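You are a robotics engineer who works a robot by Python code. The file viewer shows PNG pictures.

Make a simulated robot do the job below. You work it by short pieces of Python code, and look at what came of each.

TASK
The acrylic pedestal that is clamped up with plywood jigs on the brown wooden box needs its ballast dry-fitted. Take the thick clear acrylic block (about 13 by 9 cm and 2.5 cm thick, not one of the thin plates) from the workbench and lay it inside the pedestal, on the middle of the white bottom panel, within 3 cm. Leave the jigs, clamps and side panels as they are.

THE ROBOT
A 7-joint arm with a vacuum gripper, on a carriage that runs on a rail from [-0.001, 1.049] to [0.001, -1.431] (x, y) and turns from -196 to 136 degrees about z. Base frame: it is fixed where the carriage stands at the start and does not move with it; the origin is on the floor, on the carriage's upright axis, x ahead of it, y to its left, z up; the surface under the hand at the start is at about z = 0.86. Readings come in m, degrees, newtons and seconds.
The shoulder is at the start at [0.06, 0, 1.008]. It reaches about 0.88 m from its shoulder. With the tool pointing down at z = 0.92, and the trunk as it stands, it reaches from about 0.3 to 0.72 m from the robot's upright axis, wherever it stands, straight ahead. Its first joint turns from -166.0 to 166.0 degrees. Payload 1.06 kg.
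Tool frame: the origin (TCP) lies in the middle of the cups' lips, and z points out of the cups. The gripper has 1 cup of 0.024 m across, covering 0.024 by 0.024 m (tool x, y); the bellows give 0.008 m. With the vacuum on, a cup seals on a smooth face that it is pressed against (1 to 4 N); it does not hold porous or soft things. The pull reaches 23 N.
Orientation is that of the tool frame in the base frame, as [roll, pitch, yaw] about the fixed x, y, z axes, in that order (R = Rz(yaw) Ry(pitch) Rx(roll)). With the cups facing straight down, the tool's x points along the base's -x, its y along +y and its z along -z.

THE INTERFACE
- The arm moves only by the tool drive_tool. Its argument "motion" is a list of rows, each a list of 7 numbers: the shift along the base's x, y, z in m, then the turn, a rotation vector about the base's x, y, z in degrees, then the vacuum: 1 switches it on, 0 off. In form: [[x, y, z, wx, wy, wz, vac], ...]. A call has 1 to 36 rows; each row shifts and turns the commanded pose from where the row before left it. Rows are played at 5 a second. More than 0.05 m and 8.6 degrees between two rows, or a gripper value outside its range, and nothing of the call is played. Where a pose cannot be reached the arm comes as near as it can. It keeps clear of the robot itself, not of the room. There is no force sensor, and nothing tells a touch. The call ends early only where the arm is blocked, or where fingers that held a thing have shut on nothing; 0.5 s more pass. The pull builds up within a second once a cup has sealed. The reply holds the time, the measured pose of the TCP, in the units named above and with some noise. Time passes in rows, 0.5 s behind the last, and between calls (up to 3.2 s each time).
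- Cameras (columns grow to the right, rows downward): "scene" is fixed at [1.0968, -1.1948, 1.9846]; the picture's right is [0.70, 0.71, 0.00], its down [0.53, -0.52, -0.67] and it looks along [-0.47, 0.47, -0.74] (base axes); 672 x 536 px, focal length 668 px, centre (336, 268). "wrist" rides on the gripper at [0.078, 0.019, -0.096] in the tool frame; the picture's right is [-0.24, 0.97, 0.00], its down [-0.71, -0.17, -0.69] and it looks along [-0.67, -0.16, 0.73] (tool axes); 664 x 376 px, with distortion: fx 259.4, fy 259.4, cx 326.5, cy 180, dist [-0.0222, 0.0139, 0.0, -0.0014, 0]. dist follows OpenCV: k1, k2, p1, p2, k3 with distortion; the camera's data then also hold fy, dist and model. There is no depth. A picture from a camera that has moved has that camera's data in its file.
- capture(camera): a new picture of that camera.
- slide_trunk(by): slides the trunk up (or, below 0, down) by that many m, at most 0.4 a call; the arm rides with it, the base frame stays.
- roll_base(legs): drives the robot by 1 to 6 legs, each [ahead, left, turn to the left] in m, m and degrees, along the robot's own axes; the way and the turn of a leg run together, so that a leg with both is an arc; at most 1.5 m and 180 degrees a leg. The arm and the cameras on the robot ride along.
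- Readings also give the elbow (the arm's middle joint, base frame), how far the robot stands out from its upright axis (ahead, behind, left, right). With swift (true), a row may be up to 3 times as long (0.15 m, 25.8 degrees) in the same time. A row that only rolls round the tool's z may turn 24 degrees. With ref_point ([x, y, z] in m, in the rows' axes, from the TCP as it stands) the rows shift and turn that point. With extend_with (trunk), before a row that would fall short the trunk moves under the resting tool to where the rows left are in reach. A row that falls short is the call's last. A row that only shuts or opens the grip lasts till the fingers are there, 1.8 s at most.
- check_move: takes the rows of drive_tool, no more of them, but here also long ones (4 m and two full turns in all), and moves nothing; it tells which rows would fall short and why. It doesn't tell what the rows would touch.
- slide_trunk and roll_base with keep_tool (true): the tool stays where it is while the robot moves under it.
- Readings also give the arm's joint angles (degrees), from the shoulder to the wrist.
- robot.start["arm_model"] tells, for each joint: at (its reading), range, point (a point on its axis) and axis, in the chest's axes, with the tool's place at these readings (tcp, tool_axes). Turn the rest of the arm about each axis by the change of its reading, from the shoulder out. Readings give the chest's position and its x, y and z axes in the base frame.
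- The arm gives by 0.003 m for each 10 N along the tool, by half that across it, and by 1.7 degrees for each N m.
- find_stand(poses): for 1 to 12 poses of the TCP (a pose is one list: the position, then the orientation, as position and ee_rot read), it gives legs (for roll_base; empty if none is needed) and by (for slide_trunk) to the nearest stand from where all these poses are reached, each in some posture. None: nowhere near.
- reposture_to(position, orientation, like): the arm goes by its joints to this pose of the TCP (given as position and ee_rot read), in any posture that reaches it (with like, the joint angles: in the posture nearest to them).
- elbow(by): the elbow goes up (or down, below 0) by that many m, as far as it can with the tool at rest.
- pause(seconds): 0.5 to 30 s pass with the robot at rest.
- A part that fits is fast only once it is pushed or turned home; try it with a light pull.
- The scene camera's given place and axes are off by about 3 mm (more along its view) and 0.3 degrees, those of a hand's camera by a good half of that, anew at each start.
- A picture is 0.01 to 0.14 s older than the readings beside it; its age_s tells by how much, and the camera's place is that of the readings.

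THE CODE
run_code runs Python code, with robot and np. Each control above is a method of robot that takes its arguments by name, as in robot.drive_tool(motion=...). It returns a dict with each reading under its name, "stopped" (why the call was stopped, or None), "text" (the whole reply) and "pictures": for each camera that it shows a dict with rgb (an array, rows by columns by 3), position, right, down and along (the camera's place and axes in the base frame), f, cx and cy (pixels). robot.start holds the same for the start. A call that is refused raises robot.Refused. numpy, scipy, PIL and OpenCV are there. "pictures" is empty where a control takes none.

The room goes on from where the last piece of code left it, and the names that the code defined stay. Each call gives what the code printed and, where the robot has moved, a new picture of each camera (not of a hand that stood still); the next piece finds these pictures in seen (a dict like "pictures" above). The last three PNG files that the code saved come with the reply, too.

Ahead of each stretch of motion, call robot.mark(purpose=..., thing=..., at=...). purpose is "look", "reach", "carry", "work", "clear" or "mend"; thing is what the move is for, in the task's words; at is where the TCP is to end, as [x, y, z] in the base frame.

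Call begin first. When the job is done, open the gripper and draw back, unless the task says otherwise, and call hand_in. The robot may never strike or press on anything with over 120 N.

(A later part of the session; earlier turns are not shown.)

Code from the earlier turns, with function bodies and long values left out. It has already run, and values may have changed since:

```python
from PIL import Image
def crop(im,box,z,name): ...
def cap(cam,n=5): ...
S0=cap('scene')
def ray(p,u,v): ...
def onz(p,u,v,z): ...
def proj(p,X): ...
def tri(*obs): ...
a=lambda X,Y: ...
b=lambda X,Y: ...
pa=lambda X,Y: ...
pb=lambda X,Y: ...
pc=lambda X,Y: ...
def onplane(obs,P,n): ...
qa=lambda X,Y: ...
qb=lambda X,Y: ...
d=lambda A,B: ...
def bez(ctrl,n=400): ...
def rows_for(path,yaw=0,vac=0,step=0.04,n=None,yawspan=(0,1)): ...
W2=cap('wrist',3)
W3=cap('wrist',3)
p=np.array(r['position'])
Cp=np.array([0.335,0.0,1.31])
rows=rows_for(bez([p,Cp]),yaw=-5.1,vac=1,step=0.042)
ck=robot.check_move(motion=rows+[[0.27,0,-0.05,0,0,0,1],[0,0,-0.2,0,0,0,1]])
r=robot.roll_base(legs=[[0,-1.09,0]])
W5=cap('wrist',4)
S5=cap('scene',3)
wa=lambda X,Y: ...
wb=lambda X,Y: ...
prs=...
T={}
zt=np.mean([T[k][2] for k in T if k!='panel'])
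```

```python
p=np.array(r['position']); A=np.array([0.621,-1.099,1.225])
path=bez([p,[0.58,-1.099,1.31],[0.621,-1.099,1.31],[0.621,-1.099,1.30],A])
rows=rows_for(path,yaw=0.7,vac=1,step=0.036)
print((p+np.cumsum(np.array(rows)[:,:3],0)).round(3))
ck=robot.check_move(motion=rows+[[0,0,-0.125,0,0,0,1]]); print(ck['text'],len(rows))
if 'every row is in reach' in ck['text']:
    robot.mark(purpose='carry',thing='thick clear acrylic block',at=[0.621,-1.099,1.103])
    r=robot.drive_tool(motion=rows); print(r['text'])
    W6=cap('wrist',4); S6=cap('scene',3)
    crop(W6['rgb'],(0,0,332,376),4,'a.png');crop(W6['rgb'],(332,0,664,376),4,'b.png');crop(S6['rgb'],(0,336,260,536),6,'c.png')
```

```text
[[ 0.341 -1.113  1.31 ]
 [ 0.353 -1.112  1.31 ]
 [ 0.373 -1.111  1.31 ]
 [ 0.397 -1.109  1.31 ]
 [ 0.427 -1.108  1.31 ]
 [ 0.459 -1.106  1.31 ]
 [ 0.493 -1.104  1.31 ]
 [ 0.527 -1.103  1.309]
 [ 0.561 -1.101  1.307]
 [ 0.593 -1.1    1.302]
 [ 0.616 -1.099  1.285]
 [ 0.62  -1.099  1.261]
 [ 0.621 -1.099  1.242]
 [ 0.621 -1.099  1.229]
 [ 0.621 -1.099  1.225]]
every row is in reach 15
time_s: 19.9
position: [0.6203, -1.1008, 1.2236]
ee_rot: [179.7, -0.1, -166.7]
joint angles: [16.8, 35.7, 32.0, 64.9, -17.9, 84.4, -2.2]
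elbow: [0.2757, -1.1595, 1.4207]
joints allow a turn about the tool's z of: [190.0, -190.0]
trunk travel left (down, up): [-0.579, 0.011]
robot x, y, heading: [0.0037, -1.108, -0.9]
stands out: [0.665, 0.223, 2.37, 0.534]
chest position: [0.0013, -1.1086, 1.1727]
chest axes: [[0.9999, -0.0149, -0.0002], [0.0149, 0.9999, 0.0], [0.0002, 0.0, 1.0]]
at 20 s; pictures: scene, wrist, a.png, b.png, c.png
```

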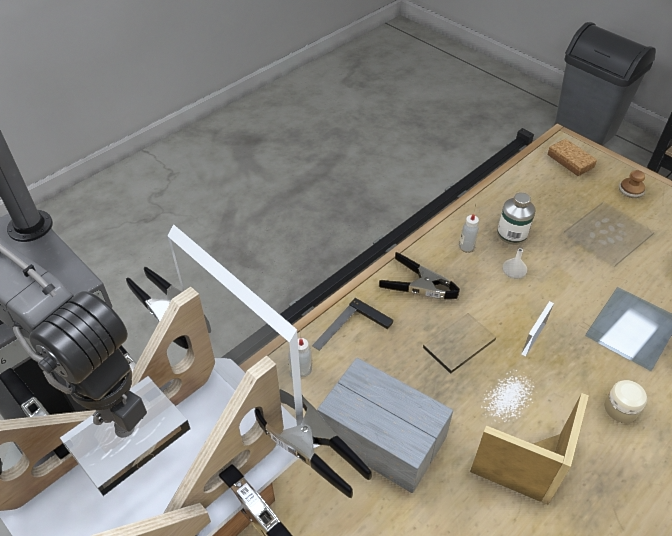

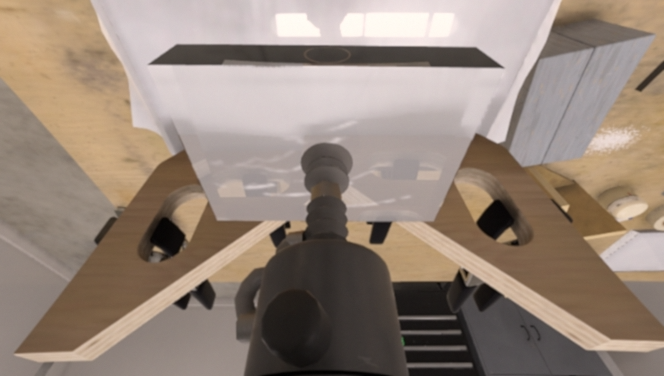

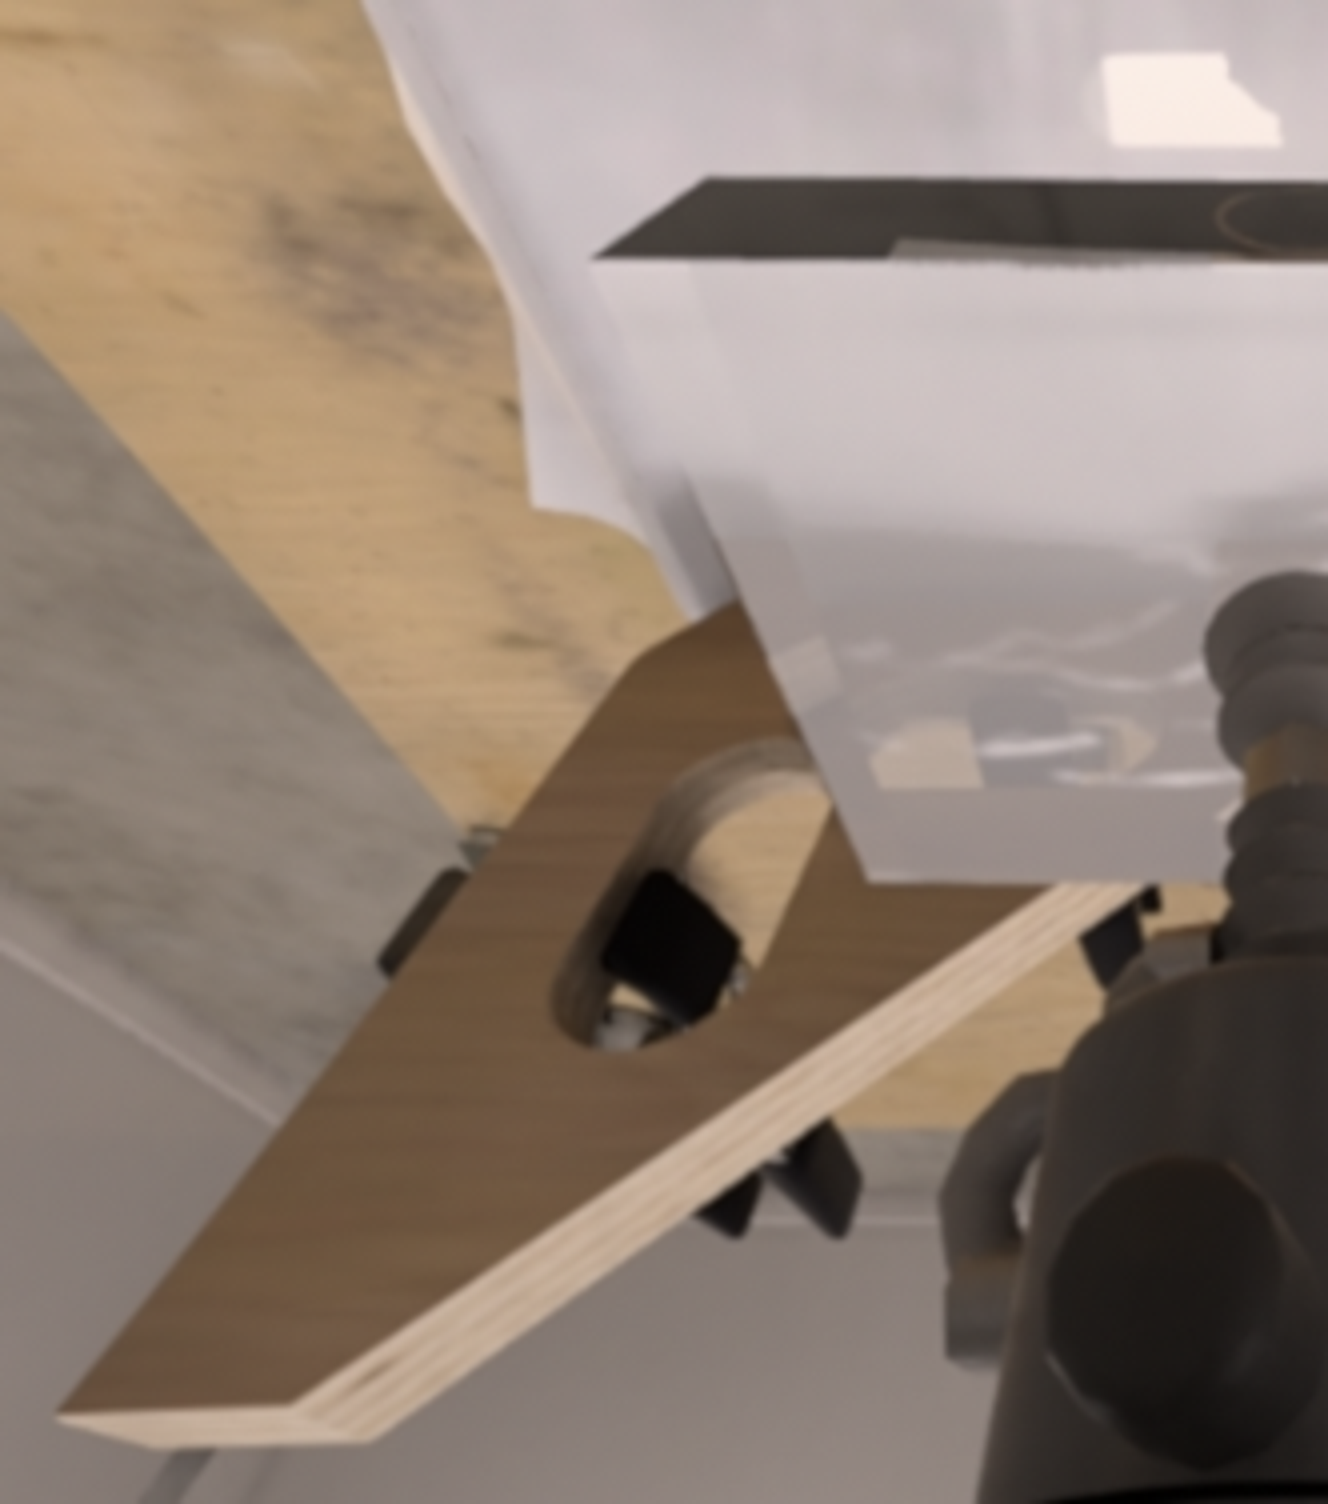

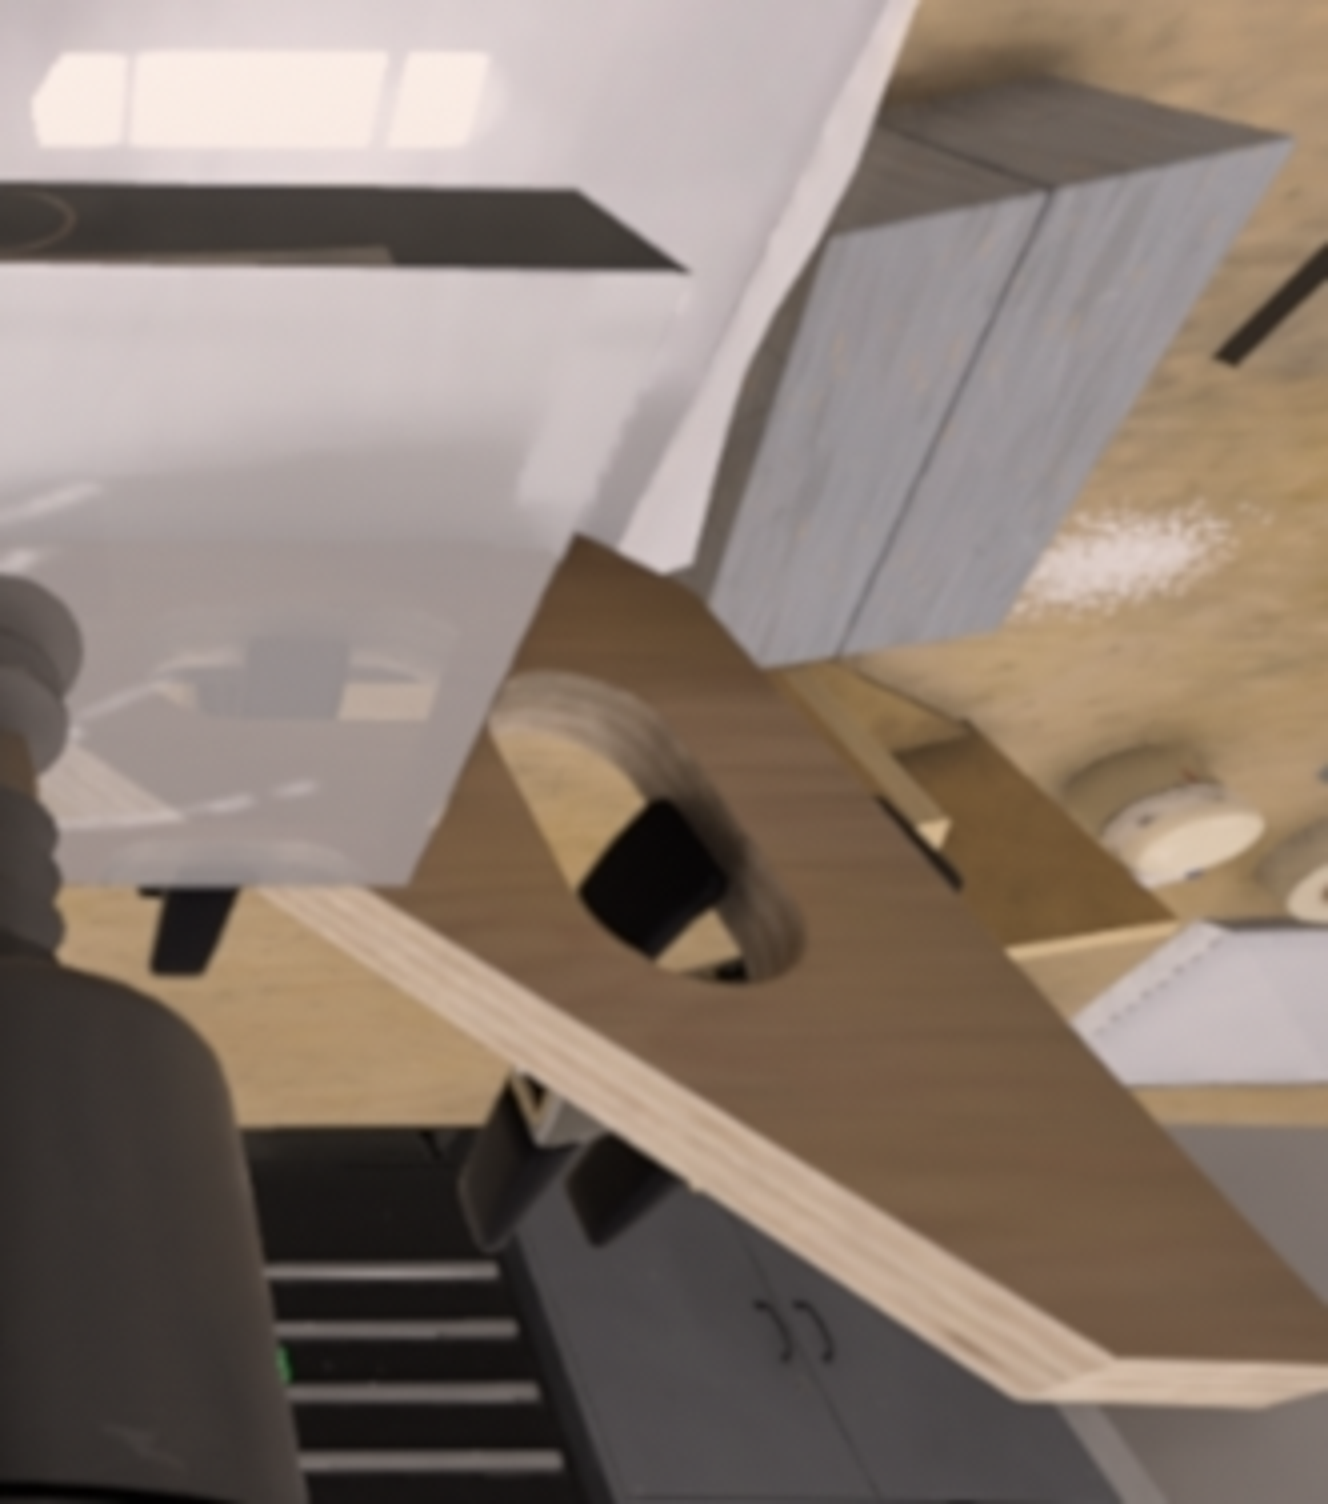

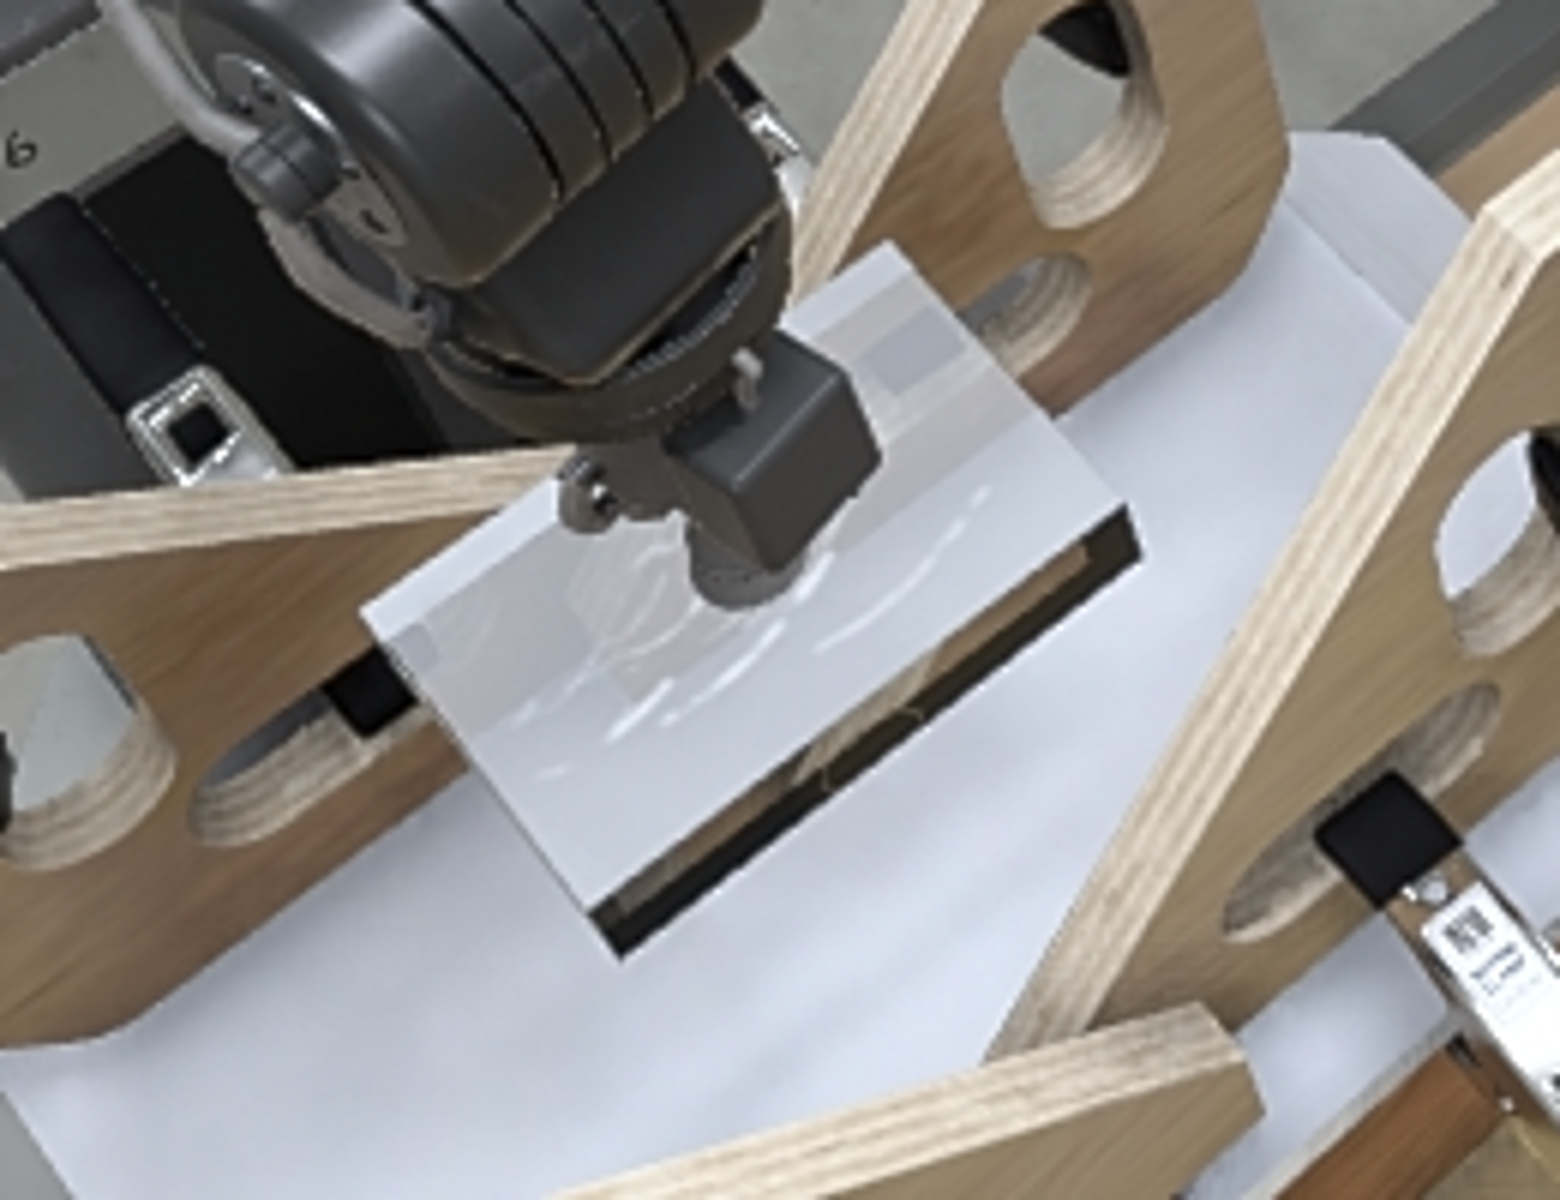

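```python
va=lambda X,Y:(W6,X/4,Y/4)
vb=lambda X,Y:(W6,332+X/4,Y/4)
sc6=lambda X,Y:(S6,X/6,336+Y/6)
print(W6['position'])
print('C-x-y',tri(vb(1115,1356),pa(588,885)),tri(vb(1115,1356),wb(405,1328)))
print('C+x-y',tri(vb(1020,1400),pa(640,932)),tri(vb(1020,1400),wb(395,1345)))
print('C+x+y',tri(vb(1265,1408),pa(750,848)),tri(vb(1265,1408),wb(483,1345)))
print('D-x-y',onz(*va(52,1415),1.279),tri(va(52,1415),wa(900,1352)),onz(*va(155,1450),1.279))
Cx=tri(vb(1115,1356),pa(588,885))[0][0]
print('C foot',onplane(vb(577,533),np.array([Cx,0,0]),np.array([1,0,0])),onplane(vb(700,597),np.array([Cx,0,0]),np.array([1,0,0])))
print('C foot scene',onplane(pc(325,1178),np.array([Cx+.0183,0,0]),np.array([1,0,0])),onplane(pc(780,790),np.array([Cx+.0183,0,0]),np.array([1,0,0])))
B=np.array([onz(*sc6(*X),r['position'][2]) for X in [(888,238),(1127,502),(587,915),(358,608)]]);print(B.round(4),B.mean(0),np.linalg.norm(B-np.roll(B,1,0),axis=1))
e=B[0]+B[1]-B[2]-B[3];print(np.degrees(np.arctan2(e[1],e[0])))
print('block bottom',onplane(sc6(622,962),B[2],np.array([1,0,0])),onplane(sc6(1143,556),B[1],np.array([1,0,0])))
```

```text
[ 0.5401 -1.1001  1.3215]
C-x-y (array([ 0.6932, -0.9512,  1.2802]), [0.0009, 0.0009]) (array([ 0.6846, -0.9602,  1.2813]), [0.0009, 0.0009])
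C+x-y (array([ 0.7114, -0.9512,  1.2809]), [0.001, 0.001]) (array([ 0.703 , -0.9593,  1.2817]), [0.0008, 0.0008])
C+x+y (array([ 0.7116, -0.9186,  1.2808]), [0.0006, 0.0006]) (array([ 0.7074, -0.9236,  1.2808]), [0.0008, 0.0008])
D-x-y [ 0.71408756 -1.27948858  1.279     ] (array([ 0.7157, -1.2814,  1.2779]), [0.0006, 0.0006]) [ 0.73557352 -1.28178714  1.279     ]
C foot [ 0.6932     -0.93816358  1.08423542] [ 0.6932     -0.91967804  1.11339457]
C foot scene [ 0.7115     -1.06350866  1.08186731] [ 0.7115     -0.94573791  1.0797698 ]
[[ 0.5728 -1.0295  1.2236]
 [ 0.6637 -1.031   1.2236]
 [ 0.6628 -1.1607  1.2236]
 [ 0.5713 -1.1592  1.2236]] [ 0.6176472  -1.09509771  1.2236    ] [0.12964982 0.09091475 0.1297333  0.09149719]
89.47756181273995
block bottom [ 0.6627982  -1.15986939  1.19982289] [ 0.66369021 -1.03137214  1.20069657]
at 20 s; pictures: none, as the robot has not moved
```

```python
p=np.array([0.6205,-1.1003,1.2245]); D=np.array([0.622,-1.1,1.1025])
dz=np.array([.008,.018,.024,.024,.019,.012,.007,.004,.003,.002,.001]); dz/=dz.sum()
rows=[[*map(float,(D-p)*f),0,0,0,1] for f in dz]
robot.mark(purpose='carry',thing='thick clear acrylic block',at=D.tolist())
r=robot.drive_tool(motion=rows); print(r['text'])
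W7=cap('wrist',4); S7=cap('scene',3)
print(W7['position'],W7['position']-W6['position'],D-p)
crop(S7['rgb'],(0,336,260,536),6,'c.png');crop(W7['rgb'],(0,0,664,376),2.2,'a.png')
```

```text
time_s: 22.3
position: [0.6224, -1.1011, 1.1018]
ee_rot: [179.8, -0.1, -166.7]
joint angles: [16.8, 40.5, 29.0, 77.4, -19.8, 67.3, -0.1]
elbow: [0.297, -1.1652, 1.4022]
joints allow a turn about the tool's z of: [190.0, -190.0]
trunk travel left (down, up): [-0.579, 0.011]
robot x, y, heading: [0.0037, -1.108, -0.9]
stands out: [0.669, 0.223, 2.37, 0.534]
chest position: [0.0012, -1.1086, 1.1727]
chest axes: [[0.9999, -0.0148, -0.0001], [0.0148, 0.9999, 0.0], [0.0001, 0.0, 1.0]]
[ 0.5416 -1.1018  1.1984] [ 0.0015 -0.0017 -0.1231] [ 0.0015  0.0003 -0.122 ]
at 22 s; pictures: scene, wrist, c.png, a.png
```

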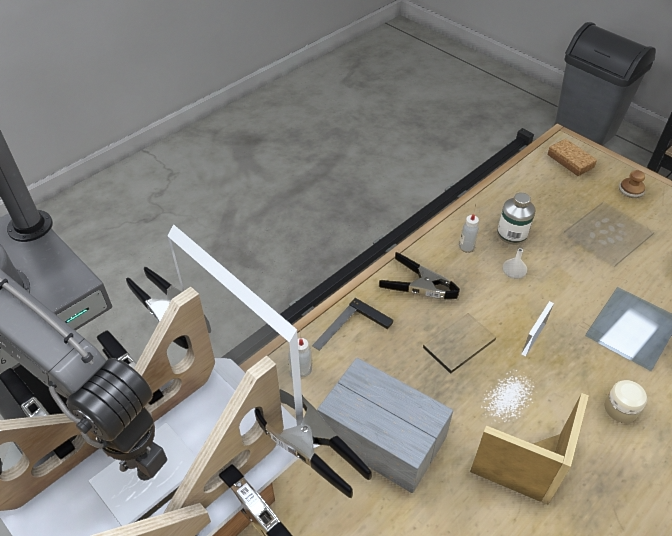

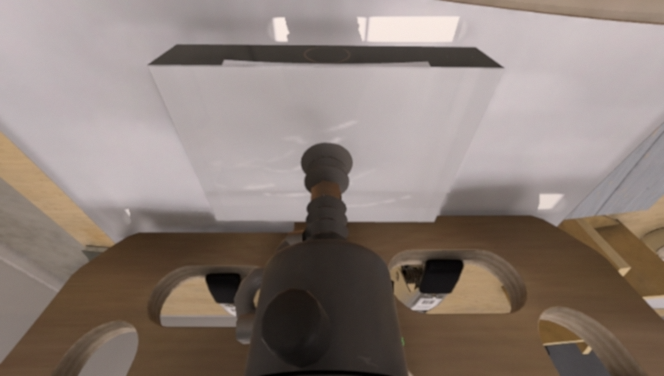

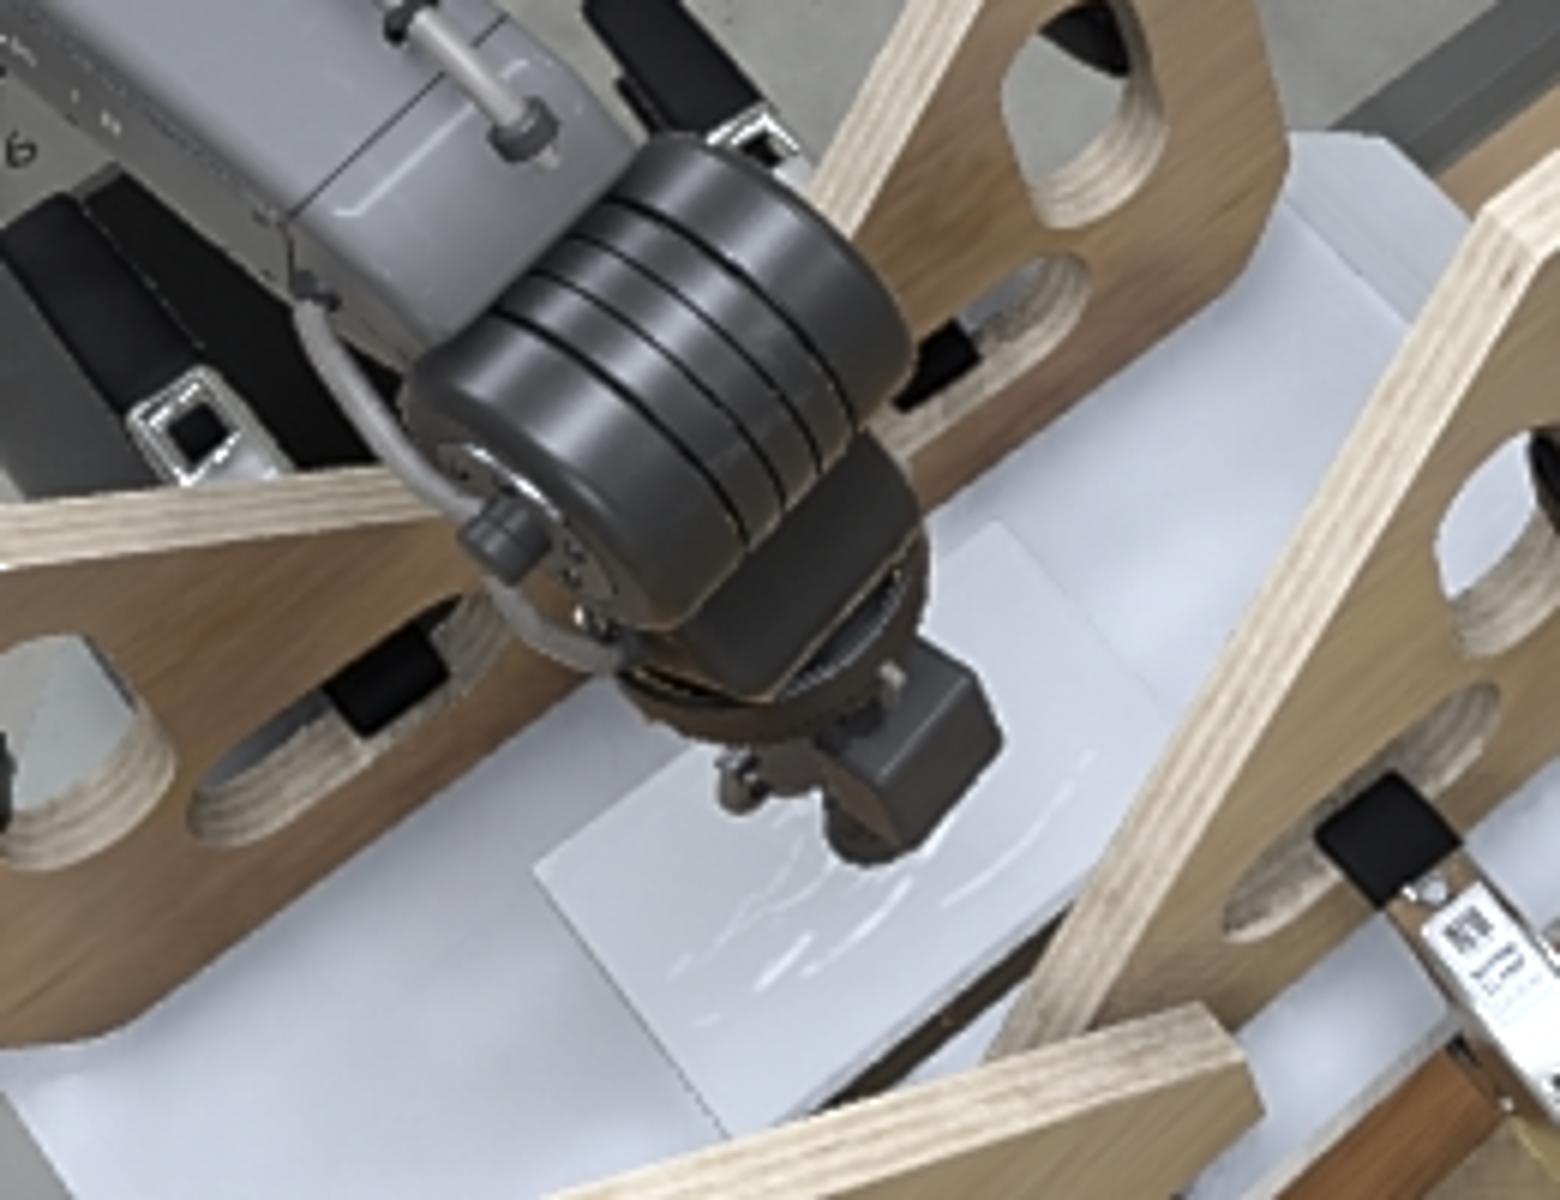

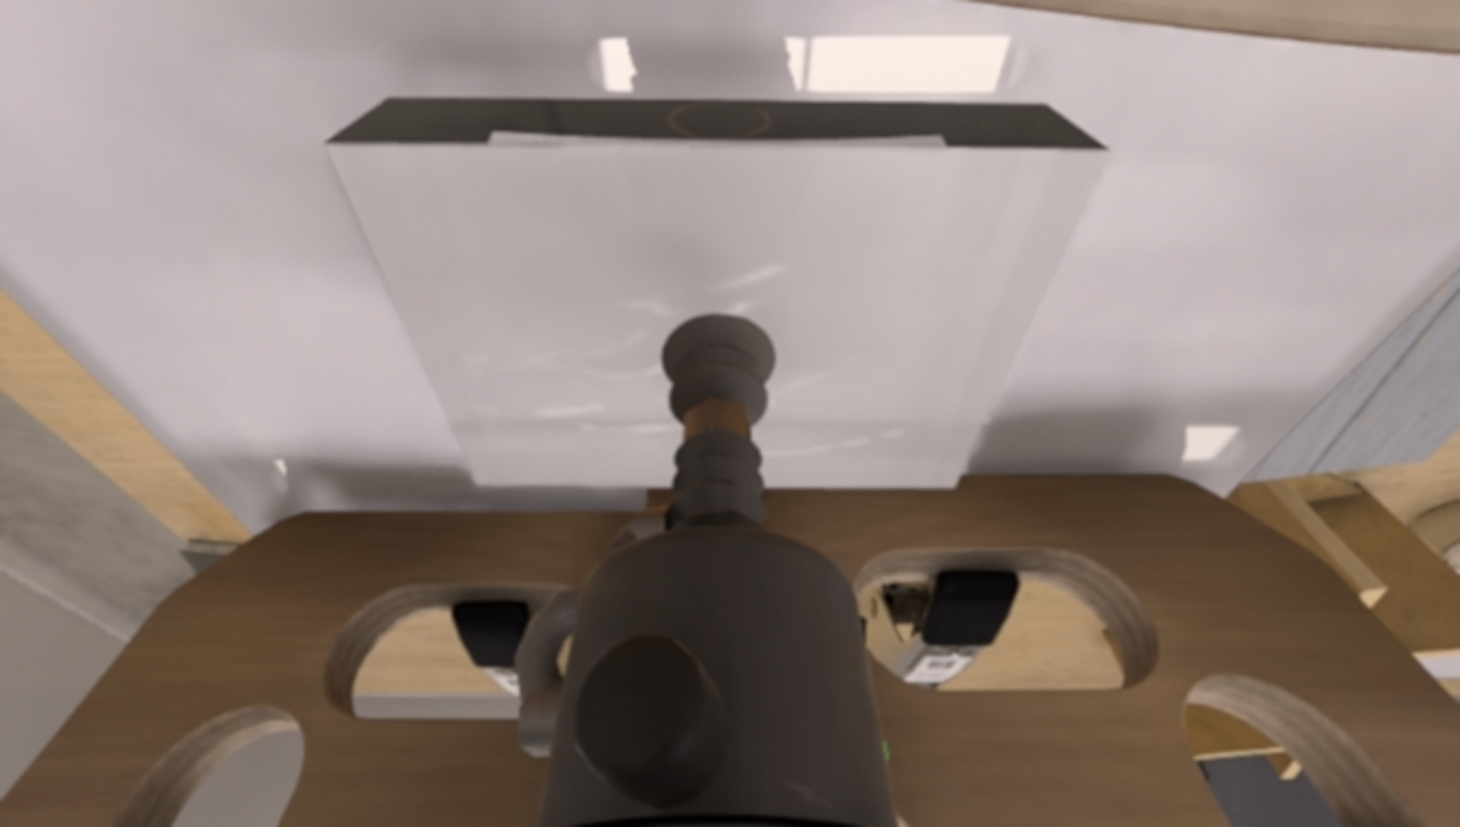

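```python
u7=lambda X,Y:(W7,X/2.2,Y/2.2)
ex=np.array([1.,0,0])
for x in(0.691,0.693,0.695,0.697): print(x,onplane(u7(1172,475),ex*x,ex).round(4),onplane(u7(1000,474),ex*x,ex).round(4),onplane(u7(300,512),ex*(x+.022),ex).round(4))
print(tri(u7(1172,475),vb(577,533)))
print('chamfer top',tri(u7(1322,560),vb(700,597)),tri(u7(160,603),va(632,662)))
def edge(W):
    g=W['rgb'].astype(float).mean(2)
    out=[]
    for cols,rr in(((170,210),(58,76)),((445,485),(60,78))):
        pr=g[rr[0]:rr[1],cols[0]:cols[1]].mean(1);d=np.clip(np.diff(pr),0,None)**2
        out.append(round(float((d*np.arange(len(d))).sum()/d.sum()+rr[0]),2))
    return out
for n_,W in(('pressed',W2),('hang',W3),('hang',W6),('now',W7)): print(n_,edge(W))
crop(W7['rgb'],(420,170,640,290),6,'a.png');crop(W6['rgb'],(440,100,560,180),11,'b.png')
```

```text
0.691 [ 0.691  -0.9501  1.0779] [ 0.691  -1.0079  1.0771] [ 0.713  -1.2552  1.0758]
0.693 [ 0.693  -0.948   1.0763] [ 0.693  -1.0067  1.0755] [ 0.715  -1.257   1.0744]
0.695 [ 0.695  -0.946   1.0747] [ 0.695  -1.0054  1.0738] [ 0.717  -1.2588  1.073 ]
0.697 [ 0.697  -0.944   1.0731] [ 0.697  -1.0042  1.0722] [ 0.719  -1.2606  1.0715]
(array([ 0.7117, -0.9239,  1.0593]), [0.0036, 0.0036])
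chamfer top (array([ 0.7012, -0.9115,  1.1034]), [0.0008, 0.0008]) (array([ 0.7125, -1.2785,  1.1115]), [0.0014, 0.0014])
pressed [66.34, 69.36]
hang [66.05, 68.15]
hang [63.92, 66.41]
now [64.27, 66.29]
at 22 s; pictures: a.png, b.png
```

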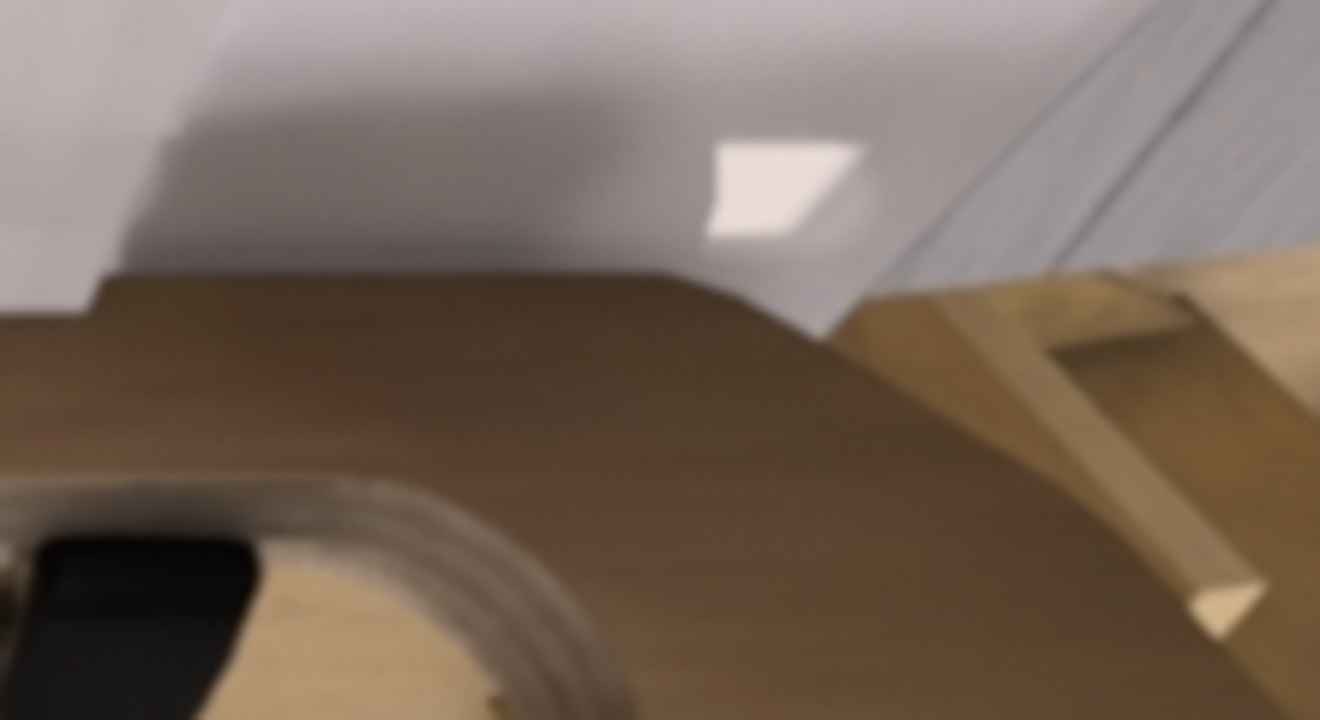

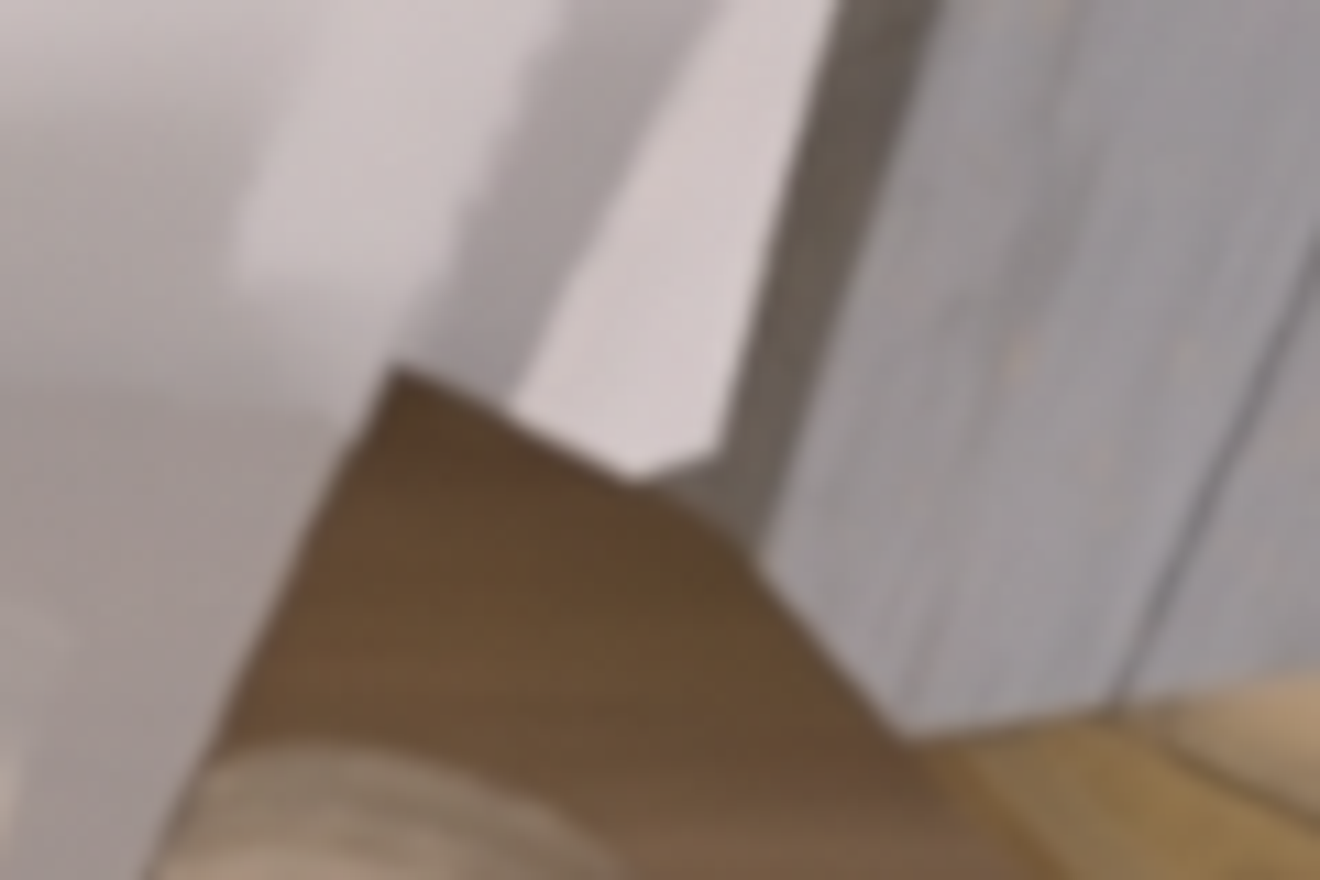

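```python
robot.mark(purpose='carry',thing='thick clear acrylic block',at=[0.622,-1.1,1.099])
r=robot.drive_tool(motion=[[0,0,-0.002,0,0,0,1],[0,0,-0.002,0,0,0,1]]); print(r['text'])
W8=cap('wrist',4)
print(W8['position']-W7['position'],edge(W8))
```

```text
time_s: 23.0
position: [0.622, -1.1008, 1.1015]
ee_rot: [179.8, 0.0, -166.7]
joint angles: [16.7, 40.5, 28.9, 77.5, -19.8, 67.2, -0.1]
elbow: [0.297, -1.1652, 1.4022]
joints allow a turn about the tool's z of: [190.0, -190.0]
trunk travel left (down, up): [-0.579, 0.011]
robot x, y, heading: [0.0037, -1.108, -0.9]
stands out: [0.668, 0.223, 2.37, 0.534]
chest position: [0.0007, -1.1086, 1.1728]
chest axes: [[0.9999, -0.0149, 0.0003], [0.0149, 0.9999, 0.0], [-0.0003, 0.0, 1.0]]
[-0.0005  0.0003 -0.0004] [64.46, 66.54]
at 23 s; pictures: scene, wrist
```

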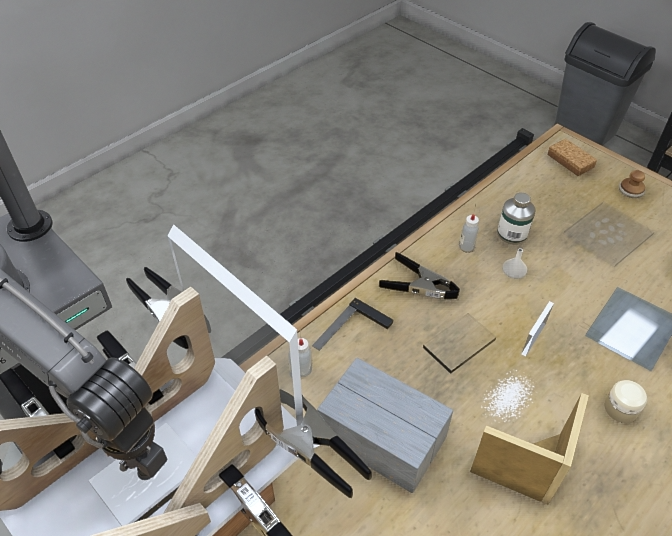

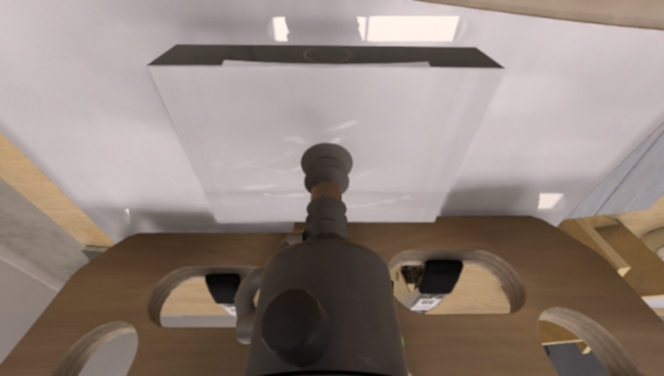

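```python
E=np.array([0.42,-1.1,1.31])
robot.mark(purpose='clear',thing='thick clear acrylic block',at=E.tolist())
p=np.array([0.622,-1.1,1.0985])
path=np.vstack([bez([p,p+[0,0,0.06]],50)[:-1],bez([p+[0,0,0.06],[0.622,-1.1,1.27],E])])
rows=[[0,0,0,0,0,0,0]]*4+[[0,0,0.002,0,0,0,0]]+rows_for(path,vac=0,step=0.04)
ck=robot.check_move(motion=rows); print(ck['text'])
if 'every row is in reach' in ck['text']:
    r=robot.drive_tool(motion=rows); print(r['text'])
    W9=cap('wrist',4); S9=cap('scene',5)
    crop(S9['rgb'],(0,336,260,536),6,'c.png');crop(W9['rgb'],(132,30,532,300),3.6,'a.png')
    Image.fromarray(np.clip(np.abs(S9['rgb'].astype(int)-S0['rgb'].astype(int))*4,0,255).astype(np.uint8)).resize((1344,1072)).save('b.png')
```

```text
every row is in reach
time_s: 27.4
position: [0.419, -1.101, 1.3095]
ee_rot: [179.9, 0.1, -166.5]
joint angles: [31.3, -5.8, 30.9, 100.5, 3.1, 84.4, -15.2]
elbow: [0.0692, -1.0909, 1.5032]
joints allow a turn about the tool's z of: [190.0, -150.0]
trunk travel left (down, up): [-0.579, 0.011]
robot x, y, heading: [0.0037, -1.108, -0.9]
stands out: [0.462, 0.223, 2.37, 0.534]
chest position: [0.001, -1.1086, 1.1731]
chest axes: [[0.9999, -0.0149, 0.0001], [0.0149, 0.9999, 0.0], [-0.0001, 0.0, 1.0]]
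at 27 s; pictures: scene, wrist, c.png, a.png, b.png
```

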